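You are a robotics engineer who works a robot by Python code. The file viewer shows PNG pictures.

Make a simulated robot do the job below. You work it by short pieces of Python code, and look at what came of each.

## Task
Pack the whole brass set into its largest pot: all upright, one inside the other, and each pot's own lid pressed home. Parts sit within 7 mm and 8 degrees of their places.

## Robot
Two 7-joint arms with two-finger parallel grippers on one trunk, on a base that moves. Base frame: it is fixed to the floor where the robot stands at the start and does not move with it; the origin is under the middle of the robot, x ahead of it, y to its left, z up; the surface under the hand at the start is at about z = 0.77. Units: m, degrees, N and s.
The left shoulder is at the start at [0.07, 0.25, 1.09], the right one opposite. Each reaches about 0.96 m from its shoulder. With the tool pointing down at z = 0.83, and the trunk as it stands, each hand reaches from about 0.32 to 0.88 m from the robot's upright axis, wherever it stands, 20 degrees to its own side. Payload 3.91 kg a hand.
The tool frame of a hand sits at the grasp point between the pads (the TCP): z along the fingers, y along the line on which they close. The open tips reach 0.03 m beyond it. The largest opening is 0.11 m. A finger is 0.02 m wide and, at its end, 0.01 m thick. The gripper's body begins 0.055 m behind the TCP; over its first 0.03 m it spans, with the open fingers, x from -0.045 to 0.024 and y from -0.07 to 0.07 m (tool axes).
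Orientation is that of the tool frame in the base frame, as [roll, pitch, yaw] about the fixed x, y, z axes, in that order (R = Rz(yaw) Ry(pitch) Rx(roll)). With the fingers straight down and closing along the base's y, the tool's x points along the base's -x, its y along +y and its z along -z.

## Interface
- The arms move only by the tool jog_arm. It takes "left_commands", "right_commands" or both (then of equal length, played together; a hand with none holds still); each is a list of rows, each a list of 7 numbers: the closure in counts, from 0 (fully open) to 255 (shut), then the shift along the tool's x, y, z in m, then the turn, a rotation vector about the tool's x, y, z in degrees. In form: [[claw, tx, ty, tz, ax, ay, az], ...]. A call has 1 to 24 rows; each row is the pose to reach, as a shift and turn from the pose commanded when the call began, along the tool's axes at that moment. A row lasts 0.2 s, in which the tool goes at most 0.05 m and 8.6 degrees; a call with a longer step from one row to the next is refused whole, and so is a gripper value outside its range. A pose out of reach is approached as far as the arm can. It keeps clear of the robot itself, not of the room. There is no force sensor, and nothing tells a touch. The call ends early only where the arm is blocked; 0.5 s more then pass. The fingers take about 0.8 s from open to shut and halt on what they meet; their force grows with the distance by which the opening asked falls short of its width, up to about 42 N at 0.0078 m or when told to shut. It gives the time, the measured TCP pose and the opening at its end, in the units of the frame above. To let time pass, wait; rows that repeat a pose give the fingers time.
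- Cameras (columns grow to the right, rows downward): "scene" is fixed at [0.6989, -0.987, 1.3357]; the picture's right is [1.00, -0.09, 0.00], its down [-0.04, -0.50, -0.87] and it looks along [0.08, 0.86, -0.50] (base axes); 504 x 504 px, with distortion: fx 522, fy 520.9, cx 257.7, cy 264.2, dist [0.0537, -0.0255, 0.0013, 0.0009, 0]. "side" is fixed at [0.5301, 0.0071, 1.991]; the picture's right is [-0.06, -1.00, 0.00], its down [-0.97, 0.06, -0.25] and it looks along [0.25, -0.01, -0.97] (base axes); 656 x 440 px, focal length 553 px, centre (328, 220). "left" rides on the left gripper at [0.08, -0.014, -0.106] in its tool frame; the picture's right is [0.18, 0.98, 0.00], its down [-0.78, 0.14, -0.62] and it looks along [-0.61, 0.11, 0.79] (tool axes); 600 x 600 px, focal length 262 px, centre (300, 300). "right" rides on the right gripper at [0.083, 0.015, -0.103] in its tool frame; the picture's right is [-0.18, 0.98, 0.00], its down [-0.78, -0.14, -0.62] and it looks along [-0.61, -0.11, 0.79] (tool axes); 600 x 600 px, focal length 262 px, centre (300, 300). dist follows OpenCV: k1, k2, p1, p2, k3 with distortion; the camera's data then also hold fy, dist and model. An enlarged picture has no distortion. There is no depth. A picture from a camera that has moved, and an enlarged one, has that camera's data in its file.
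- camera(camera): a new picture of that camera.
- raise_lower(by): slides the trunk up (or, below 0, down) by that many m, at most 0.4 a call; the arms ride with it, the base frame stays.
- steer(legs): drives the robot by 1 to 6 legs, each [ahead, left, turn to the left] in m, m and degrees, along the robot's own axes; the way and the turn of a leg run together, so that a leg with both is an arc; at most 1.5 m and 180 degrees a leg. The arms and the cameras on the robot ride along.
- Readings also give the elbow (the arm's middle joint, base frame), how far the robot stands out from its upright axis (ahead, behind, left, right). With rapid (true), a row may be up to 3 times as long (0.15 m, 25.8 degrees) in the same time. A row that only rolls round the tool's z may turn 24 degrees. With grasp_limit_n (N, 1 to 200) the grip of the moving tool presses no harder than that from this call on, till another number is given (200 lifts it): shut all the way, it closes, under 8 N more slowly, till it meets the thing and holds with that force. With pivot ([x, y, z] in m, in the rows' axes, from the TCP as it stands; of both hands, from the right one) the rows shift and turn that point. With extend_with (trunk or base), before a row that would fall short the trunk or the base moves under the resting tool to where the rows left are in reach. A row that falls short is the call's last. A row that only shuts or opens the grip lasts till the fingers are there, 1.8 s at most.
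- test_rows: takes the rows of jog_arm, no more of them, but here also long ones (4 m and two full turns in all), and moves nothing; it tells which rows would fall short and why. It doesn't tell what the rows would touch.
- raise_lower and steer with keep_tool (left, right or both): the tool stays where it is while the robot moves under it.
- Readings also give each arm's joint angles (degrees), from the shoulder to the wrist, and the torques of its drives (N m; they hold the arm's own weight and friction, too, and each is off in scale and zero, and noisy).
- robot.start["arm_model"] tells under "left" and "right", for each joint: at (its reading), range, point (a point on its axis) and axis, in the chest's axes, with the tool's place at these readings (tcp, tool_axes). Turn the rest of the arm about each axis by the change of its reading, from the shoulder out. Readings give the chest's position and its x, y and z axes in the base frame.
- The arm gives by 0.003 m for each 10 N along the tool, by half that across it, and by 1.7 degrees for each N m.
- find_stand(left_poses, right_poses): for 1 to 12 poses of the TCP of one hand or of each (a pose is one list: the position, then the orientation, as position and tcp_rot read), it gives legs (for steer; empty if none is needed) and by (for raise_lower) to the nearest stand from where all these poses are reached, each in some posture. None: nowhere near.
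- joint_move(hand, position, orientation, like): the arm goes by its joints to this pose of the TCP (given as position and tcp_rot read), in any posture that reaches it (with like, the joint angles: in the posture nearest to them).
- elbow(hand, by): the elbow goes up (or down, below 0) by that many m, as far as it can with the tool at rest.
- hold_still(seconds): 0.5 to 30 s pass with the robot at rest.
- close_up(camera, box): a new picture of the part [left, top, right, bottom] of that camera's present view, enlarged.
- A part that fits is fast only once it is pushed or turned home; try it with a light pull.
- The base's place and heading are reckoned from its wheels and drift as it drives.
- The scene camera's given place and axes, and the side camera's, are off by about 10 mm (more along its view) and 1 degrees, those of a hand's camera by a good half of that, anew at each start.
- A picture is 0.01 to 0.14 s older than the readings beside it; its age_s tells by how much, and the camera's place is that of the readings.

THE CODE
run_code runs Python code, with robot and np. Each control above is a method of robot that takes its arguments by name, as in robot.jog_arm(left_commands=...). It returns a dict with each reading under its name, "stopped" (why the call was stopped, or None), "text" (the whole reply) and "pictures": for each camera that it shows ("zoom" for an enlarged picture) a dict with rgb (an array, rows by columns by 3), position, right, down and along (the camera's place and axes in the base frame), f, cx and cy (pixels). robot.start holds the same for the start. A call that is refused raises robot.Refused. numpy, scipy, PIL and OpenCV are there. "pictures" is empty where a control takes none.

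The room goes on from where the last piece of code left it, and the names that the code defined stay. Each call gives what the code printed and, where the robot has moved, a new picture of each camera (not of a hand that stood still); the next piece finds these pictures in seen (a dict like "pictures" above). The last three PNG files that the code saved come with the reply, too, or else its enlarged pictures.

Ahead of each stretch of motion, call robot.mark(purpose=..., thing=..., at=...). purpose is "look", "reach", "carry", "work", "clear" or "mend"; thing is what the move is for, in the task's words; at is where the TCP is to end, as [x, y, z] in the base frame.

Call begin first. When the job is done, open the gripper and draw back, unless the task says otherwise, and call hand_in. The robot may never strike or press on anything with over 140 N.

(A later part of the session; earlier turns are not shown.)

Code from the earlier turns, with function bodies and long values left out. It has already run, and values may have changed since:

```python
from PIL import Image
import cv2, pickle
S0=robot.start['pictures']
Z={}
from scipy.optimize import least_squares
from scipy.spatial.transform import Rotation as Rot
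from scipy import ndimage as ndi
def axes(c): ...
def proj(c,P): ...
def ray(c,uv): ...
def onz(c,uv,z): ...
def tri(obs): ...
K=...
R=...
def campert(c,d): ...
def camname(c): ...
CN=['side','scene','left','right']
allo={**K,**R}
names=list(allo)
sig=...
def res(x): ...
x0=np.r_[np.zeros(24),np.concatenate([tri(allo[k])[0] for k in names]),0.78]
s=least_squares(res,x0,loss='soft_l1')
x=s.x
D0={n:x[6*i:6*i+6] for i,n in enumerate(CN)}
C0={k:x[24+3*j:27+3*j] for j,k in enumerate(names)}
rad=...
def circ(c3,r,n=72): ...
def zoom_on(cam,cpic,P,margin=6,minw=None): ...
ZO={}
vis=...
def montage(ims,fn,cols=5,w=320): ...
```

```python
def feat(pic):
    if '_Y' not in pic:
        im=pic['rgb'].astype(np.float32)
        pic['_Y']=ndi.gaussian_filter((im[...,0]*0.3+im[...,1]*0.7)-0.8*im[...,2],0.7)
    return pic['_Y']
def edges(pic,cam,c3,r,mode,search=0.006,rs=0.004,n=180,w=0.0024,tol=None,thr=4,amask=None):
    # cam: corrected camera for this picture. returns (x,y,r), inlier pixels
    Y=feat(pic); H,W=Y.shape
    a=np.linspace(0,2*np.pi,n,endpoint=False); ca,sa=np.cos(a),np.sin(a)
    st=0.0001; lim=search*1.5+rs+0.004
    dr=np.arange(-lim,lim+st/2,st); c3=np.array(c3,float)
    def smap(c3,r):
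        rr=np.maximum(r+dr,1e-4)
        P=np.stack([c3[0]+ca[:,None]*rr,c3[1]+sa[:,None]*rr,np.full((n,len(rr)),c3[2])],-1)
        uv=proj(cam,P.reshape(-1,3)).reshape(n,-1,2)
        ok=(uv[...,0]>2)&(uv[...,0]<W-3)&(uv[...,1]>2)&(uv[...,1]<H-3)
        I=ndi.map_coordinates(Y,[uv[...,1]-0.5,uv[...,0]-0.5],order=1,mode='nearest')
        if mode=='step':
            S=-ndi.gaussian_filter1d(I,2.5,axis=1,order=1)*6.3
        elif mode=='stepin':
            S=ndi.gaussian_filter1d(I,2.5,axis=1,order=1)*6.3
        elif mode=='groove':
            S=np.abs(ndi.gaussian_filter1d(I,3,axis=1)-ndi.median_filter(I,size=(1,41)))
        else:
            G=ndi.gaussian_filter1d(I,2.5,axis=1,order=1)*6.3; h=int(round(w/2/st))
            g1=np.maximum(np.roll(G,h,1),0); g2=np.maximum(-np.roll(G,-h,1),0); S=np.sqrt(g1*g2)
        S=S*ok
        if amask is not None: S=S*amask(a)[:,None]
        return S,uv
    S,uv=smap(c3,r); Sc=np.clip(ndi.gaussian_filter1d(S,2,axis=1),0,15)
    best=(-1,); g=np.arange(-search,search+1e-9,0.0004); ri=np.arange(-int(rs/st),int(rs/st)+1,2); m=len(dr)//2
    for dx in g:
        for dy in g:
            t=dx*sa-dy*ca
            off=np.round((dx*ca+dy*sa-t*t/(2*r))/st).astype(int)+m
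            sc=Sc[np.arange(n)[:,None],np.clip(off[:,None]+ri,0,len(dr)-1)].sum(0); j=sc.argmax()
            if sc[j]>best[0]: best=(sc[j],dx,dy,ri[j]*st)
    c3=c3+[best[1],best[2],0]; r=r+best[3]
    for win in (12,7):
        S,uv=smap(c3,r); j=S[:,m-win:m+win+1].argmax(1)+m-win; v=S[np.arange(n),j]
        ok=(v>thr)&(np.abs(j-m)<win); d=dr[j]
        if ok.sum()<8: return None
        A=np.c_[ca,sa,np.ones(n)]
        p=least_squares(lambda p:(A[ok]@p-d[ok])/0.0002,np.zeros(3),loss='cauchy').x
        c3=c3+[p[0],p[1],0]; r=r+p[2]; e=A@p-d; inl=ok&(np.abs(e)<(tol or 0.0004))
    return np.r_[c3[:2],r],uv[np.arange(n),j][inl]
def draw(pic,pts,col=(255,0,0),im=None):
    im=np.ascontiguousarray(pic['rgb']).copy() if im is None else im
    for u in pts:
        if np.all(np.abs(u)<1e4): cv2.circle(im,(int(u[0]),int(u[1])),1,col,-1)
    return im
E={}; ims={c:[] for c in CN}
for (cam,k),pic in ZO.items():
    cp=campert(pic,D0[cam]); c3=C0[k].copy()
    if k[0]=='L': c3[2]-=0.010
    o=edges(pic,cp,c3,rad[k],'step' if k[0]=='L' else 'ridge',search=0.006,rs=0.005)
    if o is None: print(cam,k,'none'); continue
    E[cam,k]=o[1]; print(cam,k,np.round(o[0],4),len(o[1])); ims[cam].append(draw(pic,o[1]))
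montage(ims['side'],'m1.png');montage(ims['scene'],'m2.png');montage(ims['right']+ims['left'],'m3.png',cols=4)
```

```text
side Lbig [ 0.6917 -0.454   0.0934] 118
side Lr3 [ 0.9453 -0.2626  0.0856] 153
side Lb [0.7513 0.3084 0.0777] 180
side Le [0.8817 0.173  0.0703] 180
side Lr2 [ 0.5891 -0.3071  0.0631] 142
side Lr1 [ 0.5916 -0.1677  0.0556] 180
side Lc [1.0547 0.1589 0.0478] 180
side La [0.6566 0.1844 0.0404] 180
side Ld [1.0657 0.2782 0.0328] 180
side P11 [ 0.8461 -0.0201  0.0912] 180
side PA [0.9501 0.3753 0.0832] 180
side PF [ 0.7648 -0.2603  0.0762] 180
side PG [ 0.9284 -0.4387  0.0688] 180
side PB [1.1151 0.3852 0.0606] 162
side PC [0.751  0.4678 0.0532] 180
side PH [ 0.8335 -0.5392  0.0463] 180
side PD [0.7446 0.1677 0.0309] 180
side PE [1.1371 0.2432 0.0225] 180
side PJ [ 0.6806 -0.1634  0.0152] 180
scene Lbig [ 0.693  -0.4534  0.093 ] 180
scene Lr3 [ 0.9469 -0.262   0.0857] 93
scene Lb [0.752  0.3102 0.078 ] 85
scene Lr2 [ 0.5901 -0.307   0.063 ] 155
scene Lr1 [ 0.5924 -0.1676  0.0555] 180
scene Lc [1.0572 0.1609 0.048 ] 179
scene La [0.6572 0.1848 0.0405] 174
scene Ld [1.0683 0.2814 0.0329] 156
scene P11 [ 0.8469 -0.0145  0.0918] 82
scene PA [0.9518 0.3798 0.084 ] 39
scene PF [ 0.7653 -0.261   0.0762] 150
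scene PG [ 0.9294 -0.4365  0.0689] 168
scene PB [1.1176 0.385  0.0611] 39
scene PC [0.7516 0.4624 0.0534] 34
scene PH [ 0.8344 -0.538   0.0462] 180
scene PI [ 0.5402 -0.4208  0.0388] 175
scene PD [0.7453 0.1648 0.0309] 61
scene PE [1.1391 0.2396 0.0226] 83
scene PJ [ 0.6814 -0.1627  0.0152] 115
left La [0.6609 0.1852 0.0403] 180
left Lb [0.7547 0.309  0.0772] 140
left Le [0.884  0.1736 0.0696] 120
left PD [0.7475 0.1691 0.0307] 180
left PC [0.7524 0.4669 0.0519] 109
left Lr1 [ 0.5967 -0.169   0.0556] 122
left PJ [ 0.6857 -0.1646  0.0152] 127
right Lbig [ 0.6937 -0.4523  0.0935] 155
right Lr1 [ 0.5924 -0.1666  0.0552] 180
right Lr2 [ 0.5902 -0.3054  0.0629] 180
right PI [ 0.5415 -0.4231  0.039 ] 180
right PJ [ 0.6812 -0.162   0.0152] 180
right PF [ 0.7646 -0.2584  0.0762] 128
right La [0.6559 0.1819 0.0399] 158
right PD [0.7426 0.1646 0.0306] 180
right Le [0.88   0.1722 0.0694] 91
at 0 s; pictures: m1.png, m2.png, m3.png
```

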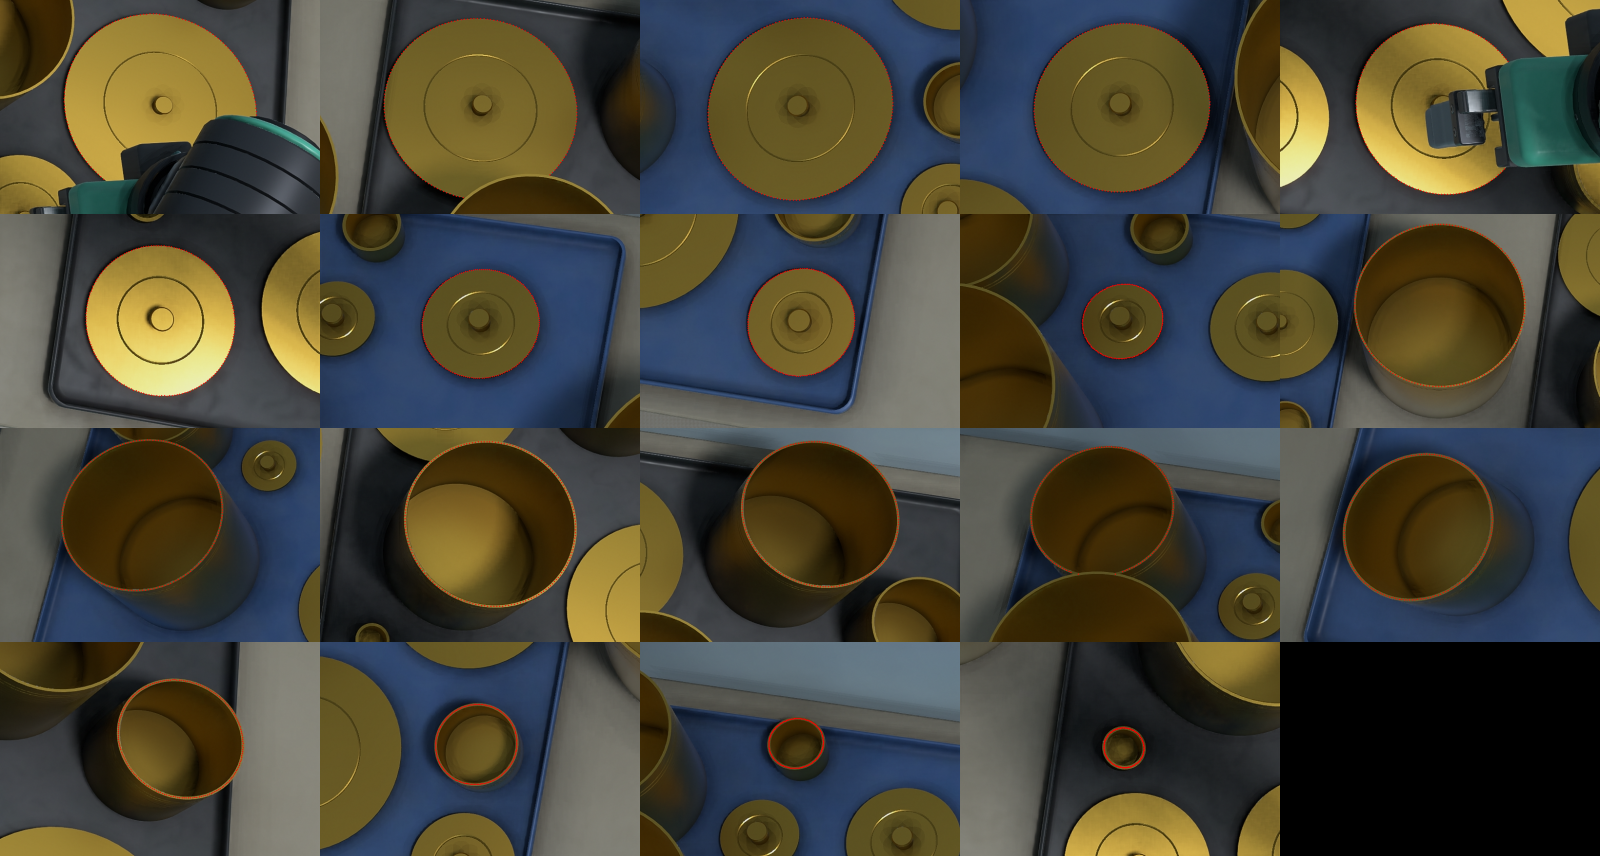

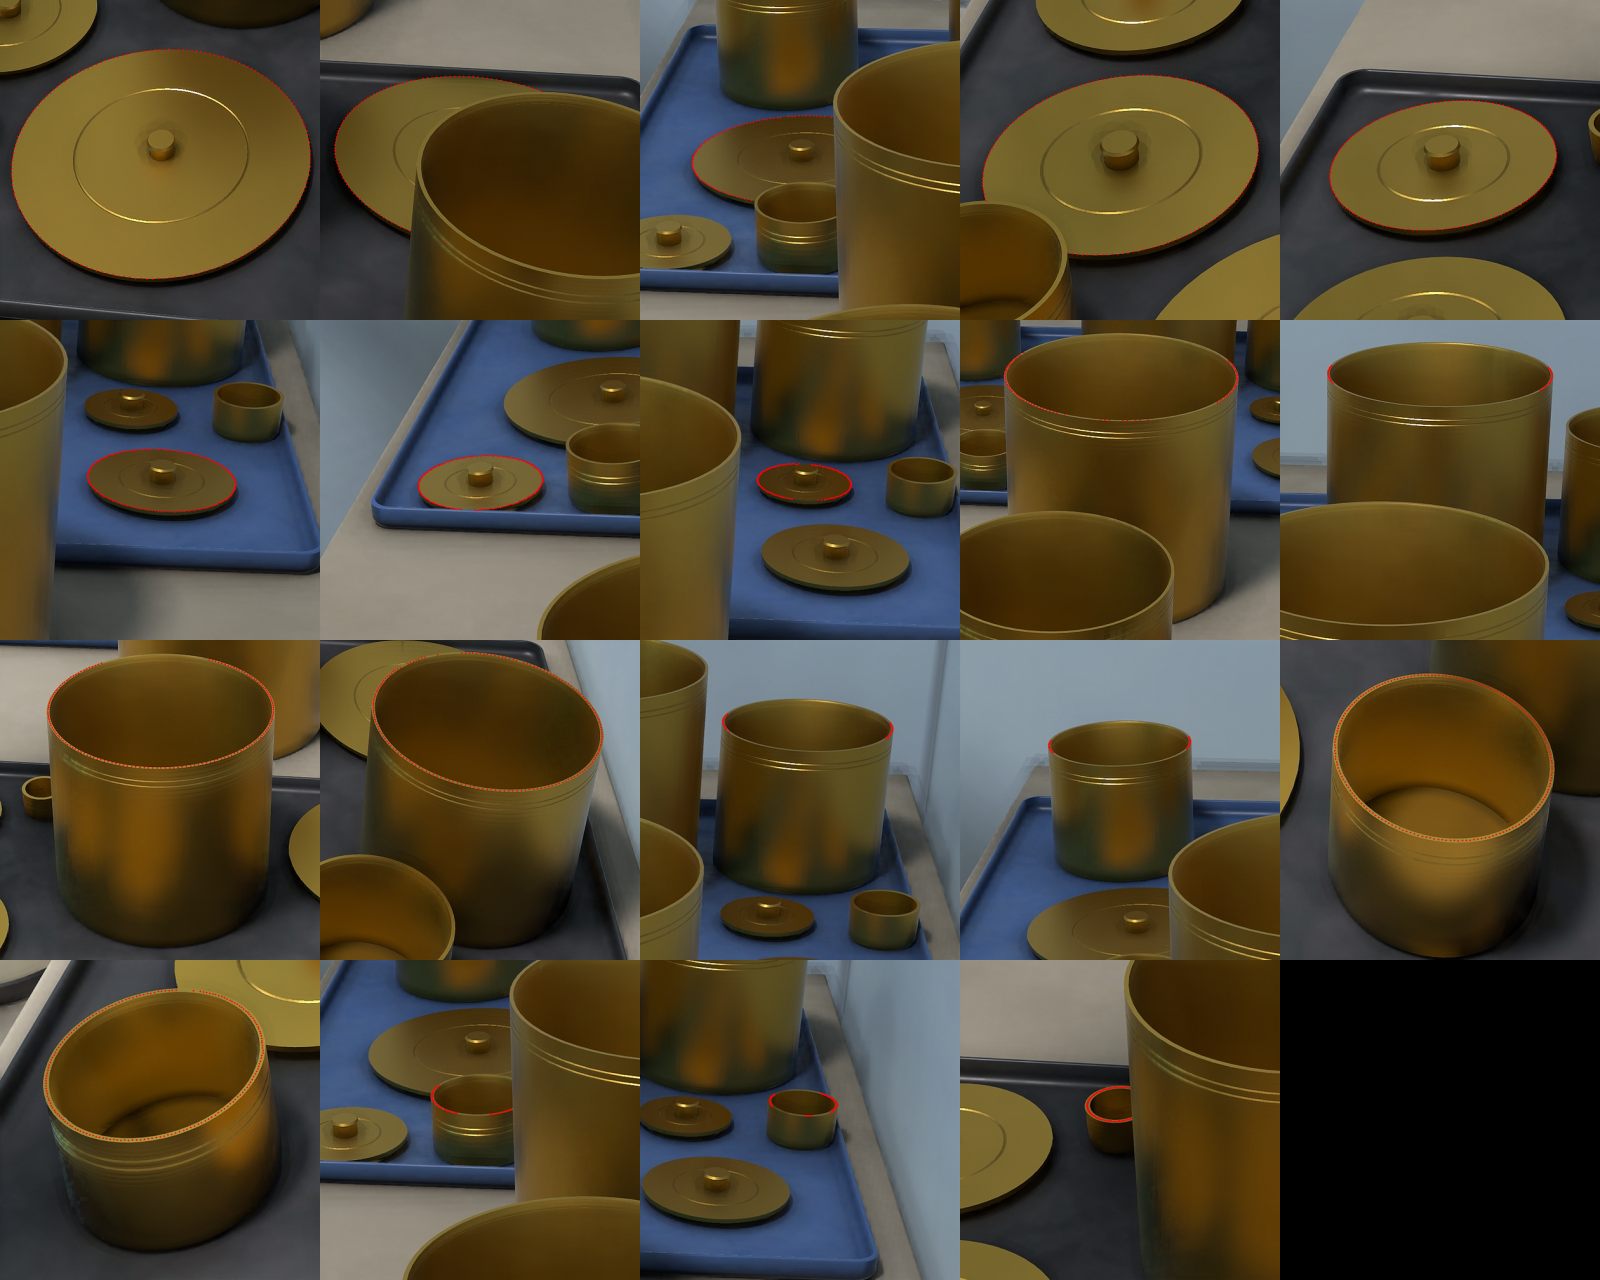

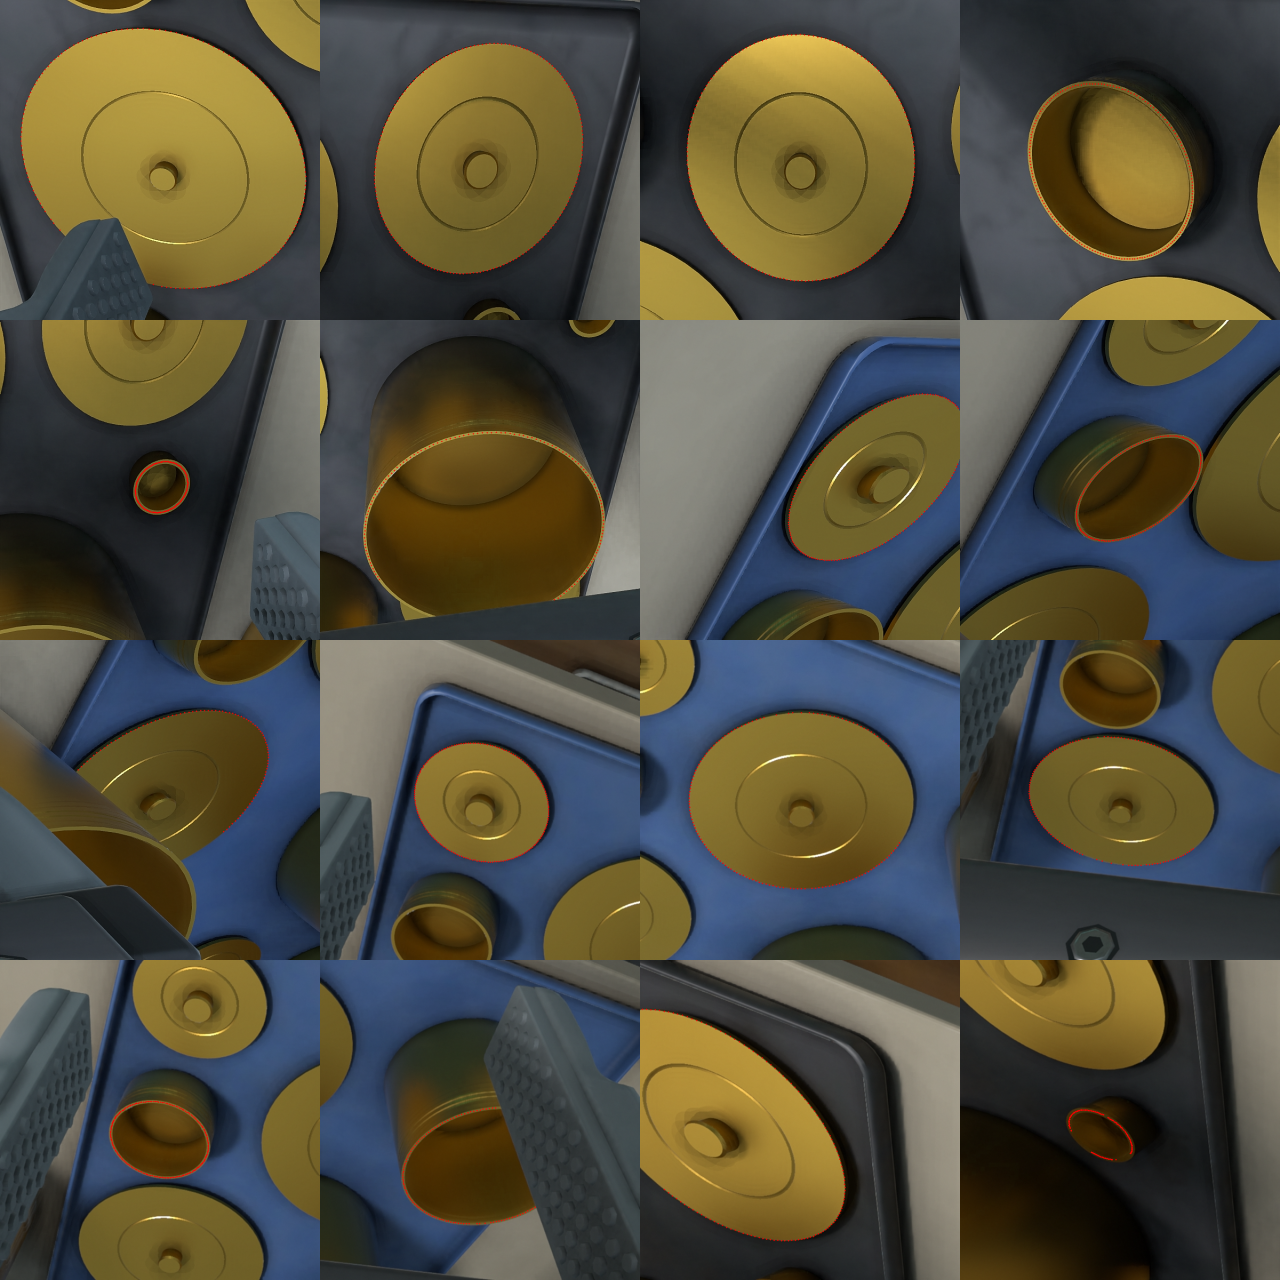

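```python
def campert2(c,d):
    # offsets in the camera's own axes
    A=axes(c); c2={k:c[k] for k in ('f','cx','cy','fy','dist') if k in c}
    c2['position']=c['position']+d[:3]@A
    c2['right'],c2['down'],c2['along']=Rot.from_rotvec(d[3:6]).as_matrix().T@A
    return c2
def slim(c): return {k:v for k,v in c.items() if k not in('rgb','_Y')}
def circres(cam,uv,c3,r):
    # pixel distance of edge points from projected circle
    P=onz(cam,uv,c3[2]); d=P[:,:2]-c3[:2]; n=np.linalg.norm(d,axis=1); u=d/n[:,None]
    Q=np.c_[c3[:2]+u*r,P[:,2]]; q=proj(cam,Q); t=proj(cam,Q+np.c_[-u[:,1],u[:,0],0*n]*1e-4)-q
    t/=np.linalg.norm(t,axis=1)[:,None]
    return (uv-q)[:,0]*t[:,1]-(uv-q)[:,1]*t[:,0]
names=list(rad)
Es={k:v[::max(1,len(v)//24)] for k,v in E.items()}
def res(x):
    D={n:x[6*i:6*i+6] for i,n in enumerate(CN)}; r=[D[n]/np.array(sig[n]) for n in CN]
    Cc={k:x[24+4*j:28+4*j] for j,k in enumerate(names)}
    for (cam,k),uv in Es.items():
        r.append(circres(campert2(ZO[cam,k],D[cam]),uv,Cc[k][:3],Cc[k][3])/1.0)
    r.append([(Cc[k][2]-x[-1])/0.0002 for k in names if k[0]=='L'])
    return np.concatenate(r)
x0=np.r_[np.zeros(24),np.concatenate([np.r_[C0[k]-[0,0,.01*(k[0]=='L')],rad[k]] for k in names]),0.774]
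s=least_squares(res,x0,x_scale=0.01); s=least_squares(res,s.x,x_scale=0.01,loss='soft_l1'); x=s.x
D={n:x[6*i:6*i+6].copy() for i,n in enumerate(CN)}
for n in CN: print(n,np.round(D[n][:3],4),np.round(np.degrees(D[n][3:]),2))
C={k:x[24+4*j:28+4*j].copy() for j,k in enumerate(names)}
for k in names: print(k,np.round(C[k],4))
print(x[-1],s.cost,np.std(s.fun))
for (cam,k),uv in Es.items(): print(cam,k,np.round(np.std(circres(campert2(ZO[cam,k],D[cam]),uv,C[k][:3],C[k][3])),2),end='; ')
```

```text
side [ 0.0027 -0.0032 -0.0031] [-0.38 -0.58  0.02]
scene [-0.0084 -0.0031  0.0081] [0.39 0.55 1.16]
left [ 0.0025 -0.0053 -0.0029] [-0.77  0.2   0.07]
right [-0.0016  0.0101  0.0074] [0.05 0.15 0.38]
Lbig [ 0.6959 -0.4492  0.7744  0.093 ]
Lr3 [ 0.95   -0.2592  0.7744  0.0855]
Lb [0.7576 0.3127 0.7745 0.078 ]
Le [0.888  0.1767 0.7745 0.0705]
Lr2 [ 0.5936 -0.3026  0.7744  0.0629]
Lr1 [ 0.5965 -0.1635  0.7745  0.0554]
Lc [1.0616 0.1624 0.7745 0.048 ]
La [0.6624 0.1885 0.7745 0.0404]
Ld [1.0731 0.282  0.7746 0.0329]
P11 [ 0.8504 -0.0177  0.945   0.0911]
PA [0.957  0.3787 0.9312 0.0836]
PF [ 0.769  -0.2574  0.9128  0.0761]
PG [ 0.9314 -0.435   0.8947  0.0686]
PB [1.1241 0.3895 0.877  0.0611]
PC [0.7583 0.4738 0.859  0.0536]
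PH [ 0.8367 -0.5347  0.8407  0.0461]
PI [ 0.5443 -0.4193  0.8226  0.0386]
PD [0.7507 0.1717 0.8048 0.0311]
PE [1.1463 0.2473 0.7938 0.0227]
PJ [ 0.6854 -0.1595  0.7887  0.0152]
0.7744885221175523 26.821304888277353 0.19756518364371
side Lbig 0.11; side Lr3 0.14; side Lb 0.14; side Le 0.18; side Lr2 0.13; side Lr1 0.13; side Lc 0.14; side La 0.1; side Ld 0.12; side P11 0.1; side PA 0.15; side PF 0.22; side PG 0.14; side PB 0.14; side PC 0.22; side PH 0.11; side PD 0.15; side PE 0.11; side PJ 0.1; scene Lbig 0.16; scene Lr3 0.12; scene Lb 0.13; scene Lr2 0.08; scene Lr1 0.13; scene Lc 0.16; scene La 0.13; scene Ld 0.16; scene P11 0.13; scene PA 0.13; scene PF 0.19; scene PG 0.17; scene PB 0.14; scene PC 0.09; scene PH 0.12; scene PI 0.27; scene PD 0.15; scene PE 0.13; scene PJ 0.12; left La 0.15; left Lb 0.11; left Le 0.11; left PD 0.13; left PC 0.19; left Lr1 0.14; left PJ 0.17; right Lbig 0.13; right Lr1 0.15; right Lr2 0.17; right PI 0.27; right PJ 0.09; right PF 0.16; right La 0.19; right PD 0.18; right Le 0.14;
at 0 s; pictures: none, as the robot has not moved
```

```python
Z['g1']=robot.close_up(camera='scene',box=[20,0,190,170])['pictures']['zoom']
Z['g2']=robot.close_up(camera='side',box=[450,270,656,420])['pictures']['zoom']
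Z['g3']=robot.close_up(camera='side',box=[40,340,220,440])['pictures']['zoom']
```

```text
at 0 s; pictures: 065_zoom.png, 066_zoom.png, 067_zoom.png
```

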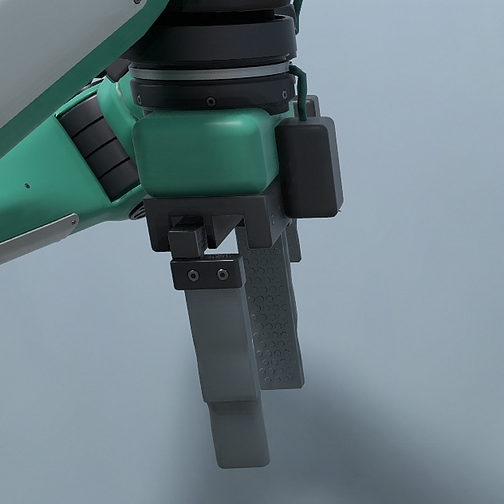

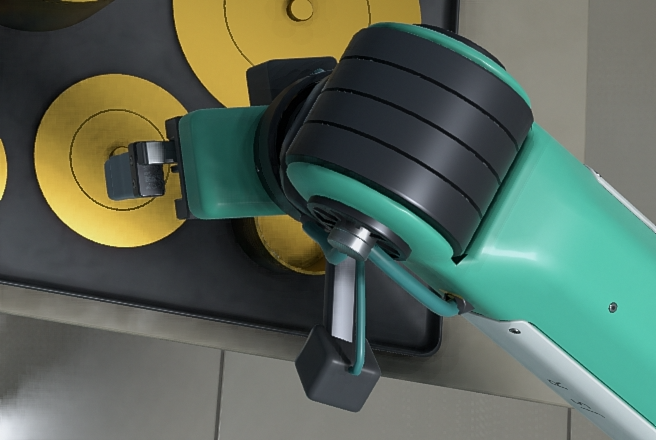

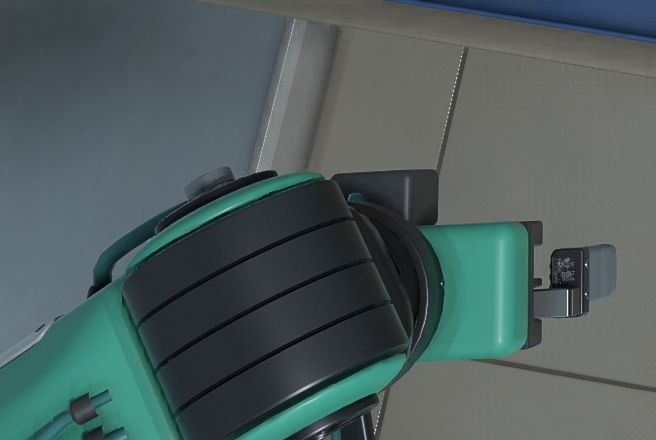

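```python
Z['b1']=robot.close_up(camera='left',box=[120,0,500,380])['pictures']['zoom']
Z['b2']=robot.close_up(camera='scene',box=[0,330,170,504])['pictures']['zoom']
Z['b3']=robot.close_up(camera='scene',box=[340,140,460,260])['pictures']['zoom']
```

```text
at 0 s; pictures: 068_zoom.png, 069_zoom.png, 070_zoom.png
```

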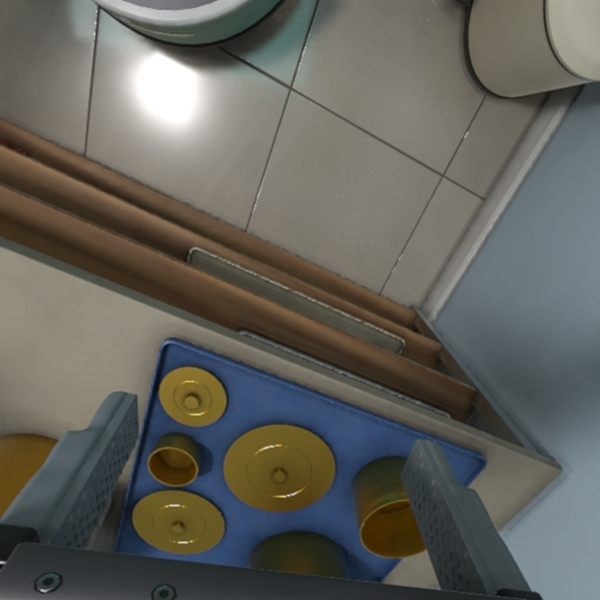

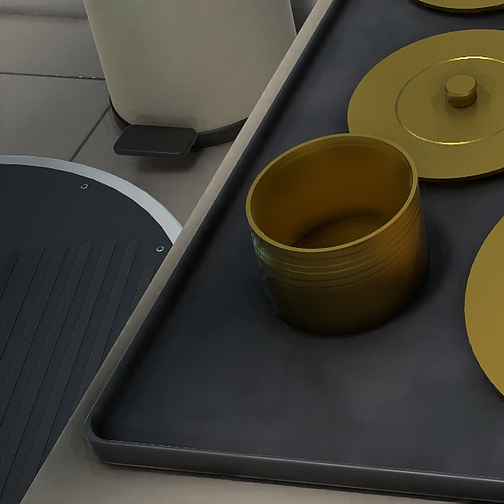

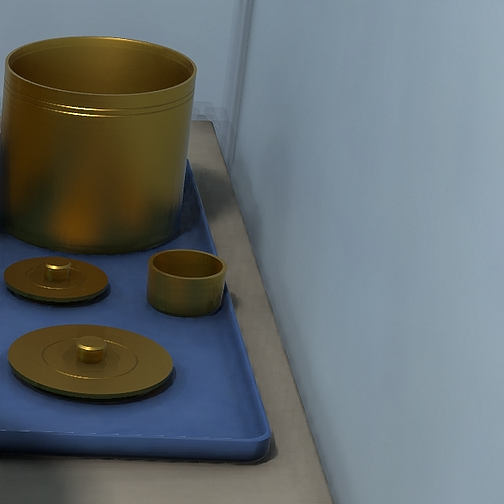

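```python
def cc(pic,cam): return campert2(pic,D[cam])
sd=cc(S0['side'],'side')
fe=onz(sd,[(12,305),(632,407)],0.763); be=onz(sd,[(82,66),(636,146)],0.763)
print(fe,be)
d=fe[0]-fe[1]; TH=-np.arctan2(d[0],d[1]); print(np.degrees(TH))
U=np.array([np.cos(TH),np.sin(TH),0]); V=np.array([-np.sin(TH),np.cos(TH),0])
uvw=lambda P: np.round(np.c_[np.atleast_2d(P)[:,:3]@U,np.atleast_2d(P)[:,:3]@V,np.atleast_2d(P)[:,2]],3)
print(uvw(fe),uvw(be))
b1=cc(Z['b1'],'left')
print('front edge',uvw(onz(b1,[(0,246),(560,466)],0.763)))
print('cab floor',uvw(onz(b1,[(0,117),(415,310)],0.0)),uvw(onz(b1,[(0,117),(415,310)],0.08)))
for z in (0.2,0.3,0.4,0.5): print('handle low',z,uvw(onz(b1,[(192,248),(403,339)],z)))
for z in (0.55,0.6,0.65): print('handle hi',z,uvw(onz(b1,[(240,331),(448,414)],z)))
for z in (0.02,0.1,0.2): 
    P=onz(b1,[(130,36),(190,45),(250,28)],z); print('base',z,np.round(P,3),np.hypot(P[:,0],P[:,1]))
b2=cc(Z['b2'],'scene')
for z in (0.2,0.25,0.3): 
    P=onz(b2,[(0,155),(100,170),(150,195),(180,225)],z); print('base',z,np.round(P,3),np.hypot(P[:,0],P[:,1]))
print('bin',uvw(onz(b2,[(155,152),(240,135)],0.02)), uvw(onz(b1,[(470,60),(520,97)],0.0)))
b3=cc(Z['b3'],'scene'); print('back',uvw(onz(b3,[(213,121),(330,503)],0.763)))
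for k in names: print(k,uvw(C[k][:3]))
```

```text
[[ 0.69391647  0.71206019  0.763     ]
 [ 0.40498428 -0.61801001  0.763     ]] [[ 1.2790188   0.58852692  0.763     ]
 [ 0.98660171 -0.73972374  0.763     ]]
-12.255991398212089
[[ 0.527  0.843  0.763]
 [ 0.527 -0.518  0.763]] [[ 1.125  0.847  0.763]
 [ 1.121 -0.513  0.763]]
front edge [[0.522 0.103 0.763]
 [0.519 0.835 0.763]]
cab floor [[ 0.541 -0.271  0.   ]
 [ 0.54   0.831  0.   ]] [[ 0.528 -0.231  0.08 ]
 [ 0.527  0.798  0.08 ]]
handle low 0.2 [[0.584 0.217 0.2  ]
 [0.579 0.762 0.2  ]]
handle low 0.3 [[0.56  0.228 0.3  ]
 [0.556 0.72  0.3  ]]
handle low 0.4 [[0.536 0.24  0.4  ]
 [0.533 0.679 0.4  ]]
handle low 0.5 [[0.513 0.251 0.5  ]
 [0.509 0.637 0.5  ]]
handle hi 0.55 [[0.589 0.361 0.55 ]
 [0.588 0.774 0.55 ]]
handle hi 0.6 [[0.571 0.359 0.6  ]
 [0.57  0.741 0.6  ]]
handle hi 0.65 [[0.553 0.356 0.65 ]
 [0.551 0.709 0.65 ]]
base 0.02 [[ 0.291 -0.08   0.02 ]
 [ 0.282  0.04   0.02 ]
 [ 0.236  0.157  0.02 ]] [0.30153539 0.28435028 0.28330686]
base 0.1 [[ 0.298 -0.058  0.1  ]
 [ 0.29   0.054  0.1  ]
 [ 0.247  0.163  0.1  ]] [0.30368945 0.29454305 0.2960366 ]
base 0.2 [[ 0.307 -0.031  0.2  ]
 [ 0.3    0.071  0.2  ]
 [ 0.261  0.171  0.2  ]] [0.30884415 0.30801815 0.31195185]
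base 0.2 [[-0.001  0.358  0.2  ]
 [ 0.113  0.32   0.2  ]
 [ 0.176  0.275  0.2  ]
 [ 0.217  0.227  0.2  ]] [0.35772795 0.3399096  0.3265257  0.31374647]
base 0.25 [[0.029 0.299 0.25 ]
 [0.139 0.263 0.25 ]
 [0.198 0.22  0.25 ]
 [0.237 0.174 0.25 ]] [0.30026801 0.29758347 0.29625509 0.2943526 ]
base 0.3 [[0.06  0.24  0.3  ]
 [0.164 0.206 0.3  ]
 [0.221 0.165 0.3  ]
 [0.258 0.121 0.3  ]] [0.24728113 0.26347848 0.27577007 0.28524785]
bin [[-0.037  0.557  0.02 ]
 [ 0.058  0.597  0.02 ]] [[0.059 0.647 0.   ]
 [0.064 0.786 0.   ]]
back [[1.125 0.843 0.763]
 [1.121 0.239 0.763]]
Lbig [[ 0.775 -0.291  0.774]]
Lr3 [[ 0.983 -0.052  0.774]]
Lb [[0.674 0.466 0.775]]
Le [[0.83  0.361 0.775]]
Lr2 [[ 0.644 -0.17   0.774]]
Lr1 [[ 0.618 -0.033  0.775]]
Lc [[1.003 0.384 0.774]]
La [[0.607 0.325 0.775]]
Ld [[0.989 0.503 0.775]]
P11 [[0.835 0.163 0.945]]
PA [[0.855 0.573 0.931]]
PF [[ 0.806 -0.088  0.913]]
PG [[ 1.003 -0.227  0.895]]
PB [[1.016 0.619 0.877]]
PC [[0.64  0.624 0.859]]
PH [[ 0.931 -0.345  0.841]]
PI [[ 0.621 -0.294  0.823]]
PD [[0.697 0.327 0.805]]
PE [[1.068 0.485 0.794]]
PJ [[ 0.704 -0.01   0.789]]
at 0 s; pictures: none, as the robot has not moved
```

```python
AM=robot.start['arm_model']
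def rodr(k,t):
    K_=np.array([[0,-k[2],k[1]],[k[2],0,-k[0]],[-k[1],k[0],0]]); return np.eye(3)+np.sin(t)*K_+(1-np.cos(t))*K_@K_
class Arm:
    def __init__(s,m):
        s.at=np.radians(m['at']); s.rng=np.radians(m['range']); s.pt=np.array(m['point']); s.ax=np.array(m['axis']); s.ax/=np.linalg.norm(s.ax,axis=1)[:,None]
        s.tcp=np.array(m['tcp']); s.R=np.array(m['tool_axes']).T
    def fk(s,q):
        R_=np.eye(3); t=np.zeros(3); pts=[];axs=[]
        for i in range(7):
            pts.append(R_@s.pt[i]+t); axs.append(R_@s.ax[i])
            Ri=rodr(s.ax[i],q[i]-s.at[i]); t=t+R_@(s.pt[i]-Ri@s.pt[i]); R_=R_@Ri
        return R_@s.tcp+t,R_@s.R,np.array(pts),np.array(axs)
    def jac(s,p,pts,axs): return np.r_[np.cross(axs,p-pts).T,axs.T]
AL=Arm(AM['left']); AR=Arm(AM['right'])
def Rdown(yaw):  # yaw: heading of the tool's x axis (camera side), degrees
    a=np.radians(yaw); return np.array([[np.cos(a),np.sin(a),0],[np.sin(a),-np.cos(a),0],[0,0,-1.]])
def ik_free(arm,p,q0,elbz=None,it=60):
    # position + tool down, yaw free; prefers mid-range joints
    def f(q):
        P,R_,pts,_=arm.fk(q); mid=arm.rng.mean(1); h=(arm.rng[:,1]-arm.rng[:,0])/2
        m=np.maximum(0,np.abs(q-mid)-(h-0.35))
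        r=[(P-p)*100,R_[:2,2]*30,[(R_[2,2]+1)*30],m[:6]*1.0,0.01*(q-q0),[3*max(0,pts[5][2]+0.04-pts[3][2])]]
        return np.concatenate(r)
    s=least_squares(f,np.clip(q0,arm.rng[:,0]+1e-3,arm.rng[:,1]-1e-3),bounds=(arm.rng[:,0],arm.rng[:,1]),max_nfev=it)
    P,R_,pts,_=arm.fk(s.x)
    return s.x,np.linalg.norm(P-p),pts,R_
tz={k:(C[k][2]+0.03) for k in names}
def standtest(ub,vb,phi,h,verbose=True,keys=names):
    B=ub*U+vb*V+[0,0,h]; Rb=Rot.from_euler('z',np.degrees(TH)+phi,degrees=True).as_matrix()
    for k in keys:
        p=Rb.T@(np.r_[C[k][:2],tz[k]]-B)
        q,e,pts,R_=ik_free(AL,p,np.radians([70,50,-60,80,90,-80,0]))
        el=Rb@pts[3]+B
        print(k,np.round(p,2),'err %.4f'%e,np.round(np.degrees(q[:6])),'elbow',uvw(el)[0],'d %.3f'%np.linalg.norm(pts[5]-pts[1]))
standtest(0.19,0.06,-50,1.15)
```

```text
Lbig [ 0.65  0.22 -0.35] err 0.0000 [ 69.  37. -81.  84.  74. -85.] elbow [0.795 0.077 1.034] d 0.601
Lr3 [ 0.6   0.54 -0.35] err 0.0000 [ 60.  64. -70.  79.  79. -80.] elbow [0.802 0.265 1.059] d 0.622
Lb [-0.    0.63 -0.35] err 0.0000 [  20.  127. -109.  120.  135.   -6.] elbow [0.624 0.446 1.361] d 0.418
Le [ 0.18  0.68 -0.35] err 0.0000 [ 53. 119. -99. 110.  94. -46.] elbow [0.61  0.51  1.253] d 0.476
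Lr2 [ 0.47  0.2  -0.35] err 0.0000 [ 65.  49. -86. 118.  69. -85.] elbow [0.807 0.161 1.034] d 0.434
Lr1 [ 0.35  0.27 -0.35] err 0.0001 [ 55.  67. -84. 137.  62. -83.] elbow [0.794 0.288 1.052] d 0.322
Lc [ 0.27  0.83 -0.35] err 0.0000 [ 56. 102. -92.  75. 108. -58.] elbow [0.694 0.464 1.184] d 0.637
La [ 0.07  0.49 -0.35] err 0.0001 [  28.  125. -107.  143.   35.  -25.] elbow [0.615 0.469 1.336] d 0.286
Ld [ 0.17  0.9  -0.35] err 0.0000 [  64.  105. -106.   64.  117.  -58.] elbow [0.671 0.483 1.184] d 0.674
P11 [ 0.34  0.56 -0.18] err 0.0000 [ 63. 108. -67. 122.  95. -83.] elbow [0.661 0.488 1.205] d 0.411
PA [ 0.03  0.84 -0.19] err 0.0000 [ 34. 133. -94.  86. 139. -53.] elbow [0.565 0.479 1.362] d 0.590
PF [ 0.51  0.38 -0.21] err 0.0000 [  99.   69. -104.  112.   91.  -84.] elbow [0.808 0.28  1.173] d 0.462
PG [ 0.74  0.44 -0.23] err 0.0000 [  91.   41. -100.   54.   96.  -83.] elbow [0.816 0.09  1.155] d 0.703
PB [ 0.1   0.99 -0.24] err 0.0000 [  76.  103. -101.   36.  112.  -78.] elbow [0.68  0.478 1.164] d 0.745
PC [-0.14  0.71 -0.26] err 0.0001 [  38.  143. -123.  104.  148.  -31.] elbow [0.486 0.487 1.387] d 0.508
PH [ 0.79  0.31 -0.28] err 0.0000 [ 82.  26. -88.  44.  86. -84.] elbow [ 0.778 -0.01   1.101] d 0.729
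PI [ 0.55  0.1  -0.3 ] err 0.0000 [ 79.  32. -92. 102.  79. -84.] elbow [0.793 0.031 1.083] d 0.516
PD [ 0.12  0.56 -0.32] err 0.0001 [ 25. 128. -90. 134.  78. -25.] elbow [0.611 0.454 1.362] d 0.340
PE [ 0.24  0.95 -0.33] err 0.0000 [ 51.  93. -90.  44. 121. -66.] elbow [0.729 0.43  1.153] d 0.730
PJ [ 0.38  0.35 -0.33] err 0.0000 [ 55.  76. -78. 130.  69. -79.] elbow [0.78  0.343 1.089] d 0.362
at 0 s; pictures: none, as the robot has not moved
```

```python
def Rof(rpy): return Rot.from_euler('xyz',rpy,degrees=True).as_matrix()
def rows_from(p0,R0,poses,claws):
    out=[]
    for (p,R_),c in zip(poses,claws):
        out.append([float(c)]+[float(v) for v in R0.T@(np.array(p)-p0)]+[float(v) for v in Rot.from_matrix(R0.T@R_).as_rotvec(degrees=True)])
    return out
p0=np.array(robot.start['left_position']); R0=Rof(robot.start['left_tcp_rot'])
def body(k,z,ub,vb,phi,dh=0):
    B=ub*U+vb*V+[0,0,dh]; Rb=Rot.from_euler('z',np.degrees(TH)+phi,degrees=True).as_matrix()
    return Rb.T@(np.r_[C[k][:2],z]-B)
st=(0.19,0.1,-35,0.06)
seq=[('PJ',0.95,180),('PJ',0.815,180),('PJ',1.02,180),('PE',1.02,200),('PE',0.825,200),('PE',0.9,200),('PD',0.9,200),('PD',0.835,200)]
poses=[(body(k,z,*st),Rdown(y)) for k,z,y in seq]
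r=robot.test_rows(left_commands=rows_from(p0,R0,poses,[0]*len(poses)))
print(r)
```

```text
{'stopped': None, 'text': 'every row is in reach', 'every row is in reach': '', 'pictures': {}}
at 0 s; pictures: scene, side
```

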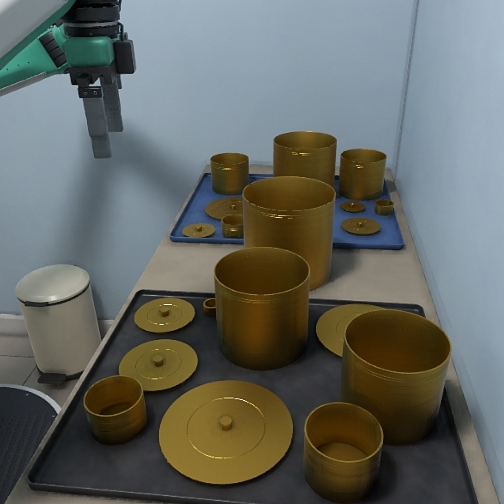

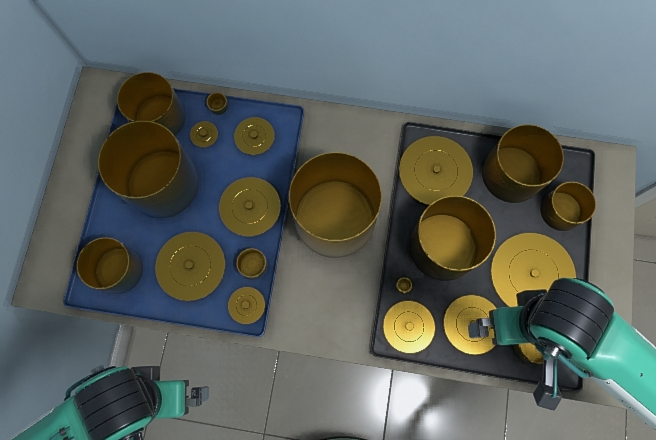

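```python
def boxpts(x,y,z,st=0.008):
    g=[np.linspace(a,b,max(2,int(np.ceil((b-a)/st))+1)) for a,b in (x,y,z)]
    G=np.stack(np.meshgrid(*g,indexing='ij'),-1); m=np.zeros(G.shape[:3],bool); m[[0,-1]]=1; m[:,[0,-1]]=1; m[:,:,[0,-1]]=1
    return G[m]
def cylpts(r,z0,z1):
    return np.concatenate([circ([0,0,z],r,24) for z in np.linspace(z0,z1,6)])
GB=np.concatenate([boxpts((-.026,.026),(-.068,.068),(-.10,-.055)),boxpts((-.047,-.024),(-.024,.024),(-.10,-.058)),
   cylpts(.038,-.15,-.10),cylpts(.058,-.24,-.15),boxpts((.065,.118),(-.042,.012),(-.145,-.088)),boxpts((.03,.07),(-.022,.005),(-.14,-.11))])
def gpts(w):
    f=np.concatenate([boxpts((-.011,.011),(w/2,w/2+.011),(0,.03)),boxpts((-.012,.012),(w/2,w/2+.02),(-.055,0))])
    return np.concatenate([GB,f,f*[1,-1,1]])
POTS=['PJ','PE','PD','PI','PH','PC','PB','PG','PF','PA','P11']
LIDS=dict(PD='Ld',PI='La',PH='Lc',PC='Lr1',PB='Lr2',PG='Le',PF='Lb',PA='Lr3',P11='Lbig')
def clear_pts(P,pots,rad_=0.0):
    best=(9,'')
    for k in pots:
        dr=np.hypot(P[:,0]-C[k][0],P[:,1]-C[k][1])-C[k][3]-0.0015; dz=P[:,2]-C[k][2]
        d=np.where((dr<0)&(dz<0),np.maximum(dr,dz),np.hypot(np.maximum(dr,0),np.maximum(dz,0)))-rad_
        if d.min()<best[0]: best=(d.min(),k)
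    for nm,d in (('back',1.123-P@U-rad_),('leftwall',0.843-P@V-rad_)):
        if d.min()<best[0]: best=(d.min(),nm)
    return best
def gclear(p,R_,w,pots): return clear_pts(gpts(w)@R_.T+p,pots)
THd=np.degrees(TH)
todo=[('PJ',.0,.045,0),('PE',.0,.06,1),('Ld',0,.035,2),('PD',0,.06,2),('La',0,.035,3),('PI',0,.03,3),('Lc',0,.035,4),('PH',0,.03,4),('Lr1',0,.035,5),('PC',0,.03,5),('Lr2',0,.035,6),('PB',0,.03,6),('Le',0,.035,7),('Lb',0,.035,8),('Lr3',0,.035,9),('Lbig',0,.035,10)]
ys=np.arange(90,286,15); print('yaw(table)',ys)
for k,_,w,i in todo:
    pots=[q for q in POTS[i:] if q!=k]
    z=C[k][2]+(0.031 if k[0]=='L' else 0.02)
    print('%4s'%k,' '.join('%4d'%(1000*gclear(np.r_[C[k][:2],z],Rdown(y+THd),w,pots)[0]) for y in ys), gclear(np.r_[C[k][:2],z],Rdown(180+THd),w,pots)[1])
```

```text
yaw(table) [ 90 105 120 135 150 165 180 195 210 225 240 255 270 285]
  PJ  -15   -1   -1    2    3   -1    0  -14  -21  -18  -17  -21  -16  -16 PF
  PE  -12  -17  -16  -11   -2   -2   -2   -2   -2  -11  -16  -17  -12  -17 back
  Ld   -5  -15  -37  -37  -37  -37  -25  -15   -4   -6   -2   -5   -5    2 PA
  PD   61   68   70   70   69   66   54   48   50   52   48   40   13   -2 P11
  La  116  125  129  129  129  129  129  118  113  115  117  113   97   74 P11
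  PI  117  128  126  130  127  127  132  144  147  151  148  146  137  128 PF
  Lc   42   30   34   36   45   62   62   62   60   53   48   47   52   47 back
  PH   30   21   20   20   20   20   20   22   28   29   31   28   28   21 PG
 Lr1   46   47   56   65   67   71   67   66   54   46   46   50   46   47 PF
  PC   63   63   70   82   83   88   84   82   72   64   62   67   63   63 PA
 Lr2   31   32   35   30   33   43   50   53   56   51   51   38   31   32 PF
  PB   23   25   23   23   28   39   49   49   49   40   29   23   23   25 back
  Le    9   19   41   43   34   33   37   33   33   10  -13  -19  -12  -10 P11
  Lb   53   52   56   52   53   61   71   71   71   71   71   61   53   52 PA
 Lr3   51   43   49   50   61   81   81   81   81   73   67   67   71   67 back
Lbig  247  253  270  281  289  289  289  289  289  281  275  275  279  275 back
at 0 s; pictures: none, as the robot has not moved
```

```python
def RT(yaw,tilt=0): return Rdown(yaw)@Rot.from_euler('y',-tilt,degrees=True).as_matrix()
def tcp_from_tip(tip,R_): return np.array(tip)-0.03*R_[:,2]
ys=np.arange(0,360,15); print('       ',' '.join('%3d'%y for y in ys))
for k,w,i,dz in [('PJ',.045,0,-.005),('PE',.06,1,-.005),('Ld',.03,2,.002)]:
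    pots=[q for q in POTS[i:] if q!=k]
    for t in (0,4,7,10):
        print('%3s %3d'%(k,t),' '.join('%3d'%(1000*gclear(tcp_from_tip(C[k][:3]+[0,0,dz],RT(y+THd,t)),RT(y+THd,t),w,pots)[0]) for y in ys))
```

```text
0  15  30  45  60  75  90 105 120 135 150 165 180 195 210 225 240 255 270 285 300 315 330 345
 PJ   0 -11 -14 -21 -18 -17 -21 -15  -1  -1   2   3  -1   0 -14 -21 -18 -17 -21 -15 -11 -11 -11 -11 -11
 PJ   4 -11 -21 -24 -18 -17 -18 -10   4   4   9   9   4   4  -9 -18 -18 -17 -24 -21 -19 -19 -19 -19 -19
 PJ   7 -14 -25 -25 -18 -17 -16  -6   8   9  13  14   9   7  -5 -16 -18 -17 -25 -25 -26 -26 -26 -26 -26
 PJ  10 -19 -28 -26 -21 -19 -13  -2  11  13  18  19  13  11  -1 -13 -17 -17 -26 -28 -31 -33 -33 -33 -33
 PE   0 -62 -61 -52 -36 -16 -17 -12 -17 -16 -11  -2  -2  -2  -2  -2 -11 -16 -17 -12 -17 -40 -57 -67 -69
 PE   4 -74 -73 -63 -44 -21 -19 -12 -15 -13  -6   4   8   6   9   4  -6 -13 -15 -12 -19 -45 -66 -78 -81
 PE   7 -83 -81 -70 -51 -24 -21 -12 -14 -11  -3   7   5   5  12   7  -3 -11 -14 -12 -21 -50 -72 -85 -89
 PE  10 -91 -89 -77 -56 -28 -22 -12 -13  -8  -2   0   1   4  12  11   0  -8 -13 -12 -23 -54 -78 -92 -97
 Ld   0 -14 -15  -4  -6  -2  -5  -5 -15 -36 -36 -36 -36 -25 -15  -4  -6  -2  -5  -5   2   0 -13 -15 -11
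 Ld   4 -14 -17  -9  -4  -2  -5 -10 -15 -45 -45 -45 -45 -26 -11  -9  -8  -2  -4  -2   7   5  -8 -13 -11
 Ld   7 -14 -19 -13  -3  -2  -5 -13 -15 -45 -51 -51 -51 -27  -7 -13  -8  -2  -3   0  11   9  -4 -12 -11
 Ld  10 -14 -21 -17  -4  -4  -5 -15 -15 -45 -58 -58 -58 -27 -13 -17  -9  -2  -2   3  15  14  -1 -13 -18
at 0 s; pictures: none, as the robot has not moved
```

```python
def bodyP(tip,yawT,tilt,ub,vb,phi,dh=0):
    B=ub*U+vb*V+[0,0,dh]; Rb=Rot.from_euler('z',THd+phi,degrees=True).as_matrix()
    R_=RT(yawT+THd,tilt); return Rb.T@(tcp_from_tip(tip,R_)-B),Rb.T@R_
def T(k,z=None): return np.r_[C[k][:2],C[k][2] if z is None else z]
def test_seq(seq,st):
    poses=[bodyP(T(k,z),y,t,*st) for k,z,y,t in seq]
    return robot.test_rows(left_commands=rows_from(p0,R0,poses,[0]*len(poses)))['text']
seqs={'a':[('PJ',.96,145,7),('PJ',None,145,7),('PJ',.97,145,7),('PE',.97,195,7),('PE',None,195,7),('PE',.9,195,7),('PD',.9,195,7),('PD',None,195,7),('PD',.96,195,7),('Ld',.96,290,7),('Ld',None,290,7),('Ld',.96,290,7),('PD',.9,200,7),('PD',None,200,7)],
'b':[('PD',.9,200,7),('PD',None,200,7),('PD',.9,200,7),('PI',.9,160,7),('PI',None,160,7),('PI',.9,160,7),('La',.9,180,0),('La',None,180,0),('La',.9,180,0),('PI',.9,160,0),('PI',1.0,160,0),('PH',1.0,160,0),('PH',None,160,0)],
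'c':[('PH',1.,160,0),('PH',None,160,0),('PH',1.,160,0),('Lc',1.,180,0),('Lc',None,180,0),('Lc',1.05,180,0),('PC',1.05,190,0),('PC',None,190,0),('PC',.9,190,0),('Lr1',.9,170,0),('Lr1',None,170,0)],
'd':[('PC',1.05,190,0),('PB',1.05,190,0),('PB',None,190,0),('PB',1.07,190,0),('PG',1.07,170,0),('PG',None,170,0),('PG',1.0,170,0),('Le',1.,150,0),('Le',None,150,0)],
'e':[('Lb',1.,190,0),('Lb',None,190,0),('Lb',1.,190,0),('PF',1.0,170,0),('PF',1.11,170,0),('PA',1.13,190,0),('PA',None,190,0),('PA',1.13,190,0),('P11',1.13,190,0),('Lr3',1.0,170,0),('Lr3',None,170,0)]}
for st in [(0.19,0.1,-35,0.08),(0.19,0.02,-45,0.08)]:
    print(st)
    for n,s_ in seqs.items():
        try: print(n,test_seq(s_,st))
        except robot.Refused as e: print(n,'refused',e)
```

```text
(0.19, 0.1, -35, 0.08)
a every row is in reach
b left hand would fall short: row 4, 7, 8, 9, 10, 12, 13 (row 4: joint 4 at its end (1 is at the shoulder); short by 0.551 m and 36.0 degrees; no clear posture reaches the last pose from here; it does with the base 0.2 m ahead and 0.0 to the left; with extend_with the robot looks for a place from which the rows are in reach)
c left hand would fall short: row 1, 2, 3, 4, 10, 11 (row 1: the arm is stretched; short by 0.051 m and 2.0 degrees; another posture of the arm reaches the last pose; with extend_with the robot looks for a place from which the rows are in reach)
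d left hand would fall short: row 5, 6, 7 (row 5: the arm is stretched; short by 0.032 m and 1.0 degrees; another posture of the arm reaches the last pose; with extend_with the robot looks for a place from which the rows are in reach)
e left hand would fall short: row 6, 10, 11 (row 6: joint 6 at its end (1 is at the shoulder); short by 0.261 m and 8.0 degrees; another posture of the arm reaches the last pose; with extend_with the robot looks for a place from which the rows are in reach)
(0.19, 0.02, -45, 0.08)
a every row is in reach
b left hand would fall short: row 1, 4, 5, 6, 7, 8, 9, 10, 11, 12 (row 1: joint 4 at its end (1 is at the shoulder); short by 0.209 m and 26.0 degrees; another posture of the arm reaches the last pose; with extend_with the robot looks for a place from which the rows are in reach)
c left hand would fall short: row 7, 8, 9, 10, 11 (row 7: joint 2, 6 at its end (1 is at the shoulder); short by 0.065 m and 1.0 degrees; another posture of the arm reaches the last pose; with extend_with the robot looks for a place from which the rows are in reach)
d left hand would fall short: row 1, 2, 3, 4, 5 (row 1: joint 6 at its end (1 is at the shoulder); short by 0.552 m and 39.0 degrees; another posture of the arm reaches the last pose; with extend_with the robot looks for a place from which the rows are in reach)
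e left hand would fall short: row 1, 2, 3, 4 (row 1: joint 2, 6 at its end (1 is at the shoulder); short by 0.057 m and 5.0 degrees; another posture of the arm reaches the last pose; with extend_with the robot looks for a place from which the rows are in reach)
at 0 s; pictures: scene, side
```

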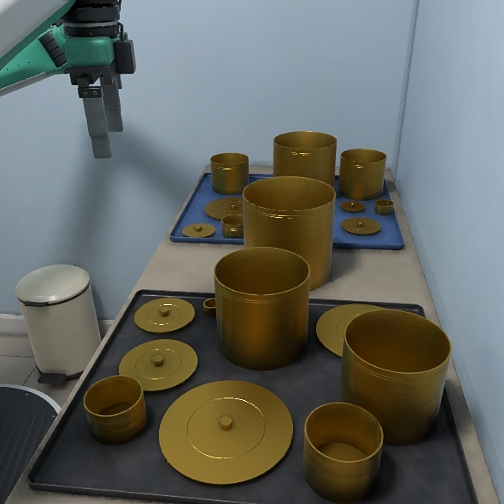

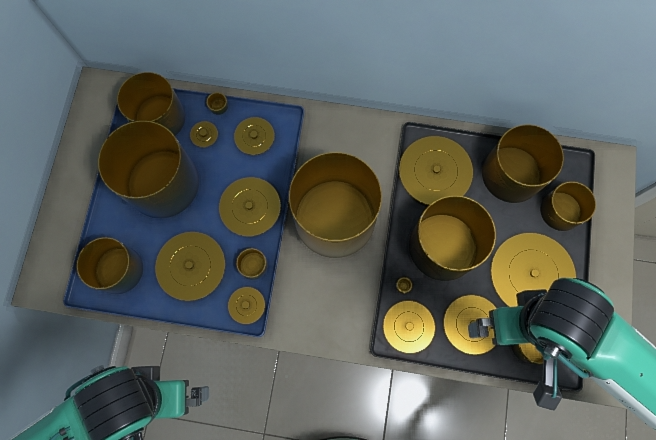

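```python
def W(u,v,z): return u*U+v*V+[0,0,z]
def test_seq(seq,st):
    poses=[bodyP(T(k,z) if isinstance(k,str) else W(k[0],k[1],z),y,t,*st) for k,z,y,t in seq]
    try: return robot.test_rows(left_commands=rows_from(p0,R0,poses,[0]*len(poses)))['text'][:230]
    except robot.Refused as e: return 'refused '+str(e)
SA=(0.20,0.11,-22,0.08); SB=(0.20,-0.13,-22,0.08)
print(test_seq(seqs['a'],SA))
print(test_seq([('PJ',.96,145,7),('PI',.9,160,7),('PI',None,160,7),('PI',.9,160,7),((.72,0.05),.9,170,0),('La',.9,190,0),('La',None,190,0),('La',.9,190,0),((.72,0.05),.9,170,0),('PI',.9,160,0),('PI',1.0,160,0),('PH',1.0,160,0),('PH',None,160,0)],SB))
print(test_seq([('PH',1.,160,0),('PH',None,160,0),('PH',1.,160,0),('Lc',1.,180,0),('Lc',None,180,0),('Lc',1.05,180,0),('PH',1.05,160,0),('PC',1.05,200,0),('PC',None,200,0)],SB))
print(test_seq([((.78,.35),1.05,190,0),('PC',1.05,200,0),('PC',None,200,0),('PC',.97,200,0),((.76,.3),.97,180,0),('Lr1',.9,160,0),('Lr1',None,160,0),('Lr1',.9,160,0),((.76,.3),.97,180,0),('PC',.97,200,0),('PC',1.05,200,0),('PB',1.05,190,0),('PB',None,190,0)],SA))
print(test_seq([('PB',1.0,190,0),('PB',None,190,0),('PB',1.,190,0),('Lr2',.97,160,0),('Lr2',None,160,0),('Lr2',.97,160,0),('PB',1.,190,0),('PB',1.08,190,0)],SA))
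print(test_seq([('PG',1.07,170,0),('PG',None,170,0),('PG',1.0,170,0),('Le',1.,180,0),('Le',None,180,0),('Le',1.,180,0),('Lb',1.,190,0),('Lb',None,190,0),('Lb',1.,190,0),('PF',1.0,170,0)],SB))
print(test_seq([('PF',1.0,170,0),('PF',1.11,170,0),('PA',1.11,190,0),('PA',None,190,0),('PA',1.13,190,0),('P11',1.13,190,0),('Lr3',1.0,170,0),('Lr3',None,170,0),('Lbig',.9,170,0),('Lbig',None,170,0)],SB))
```

```text
every row is in reach
every row is in reach
every row is in reach
every row is in reach
every row is in reach
every row is in reach
left hand would fall short: row 6, 7 (row 6: joint 1, 6 at its end (1 is at the shoulder); short by 0.375 m and 0.0 degrees; another posture of the arm reaches the last pose; with extend_with the robot looks for a place from which
at 0 s; pictures: scene, side
```

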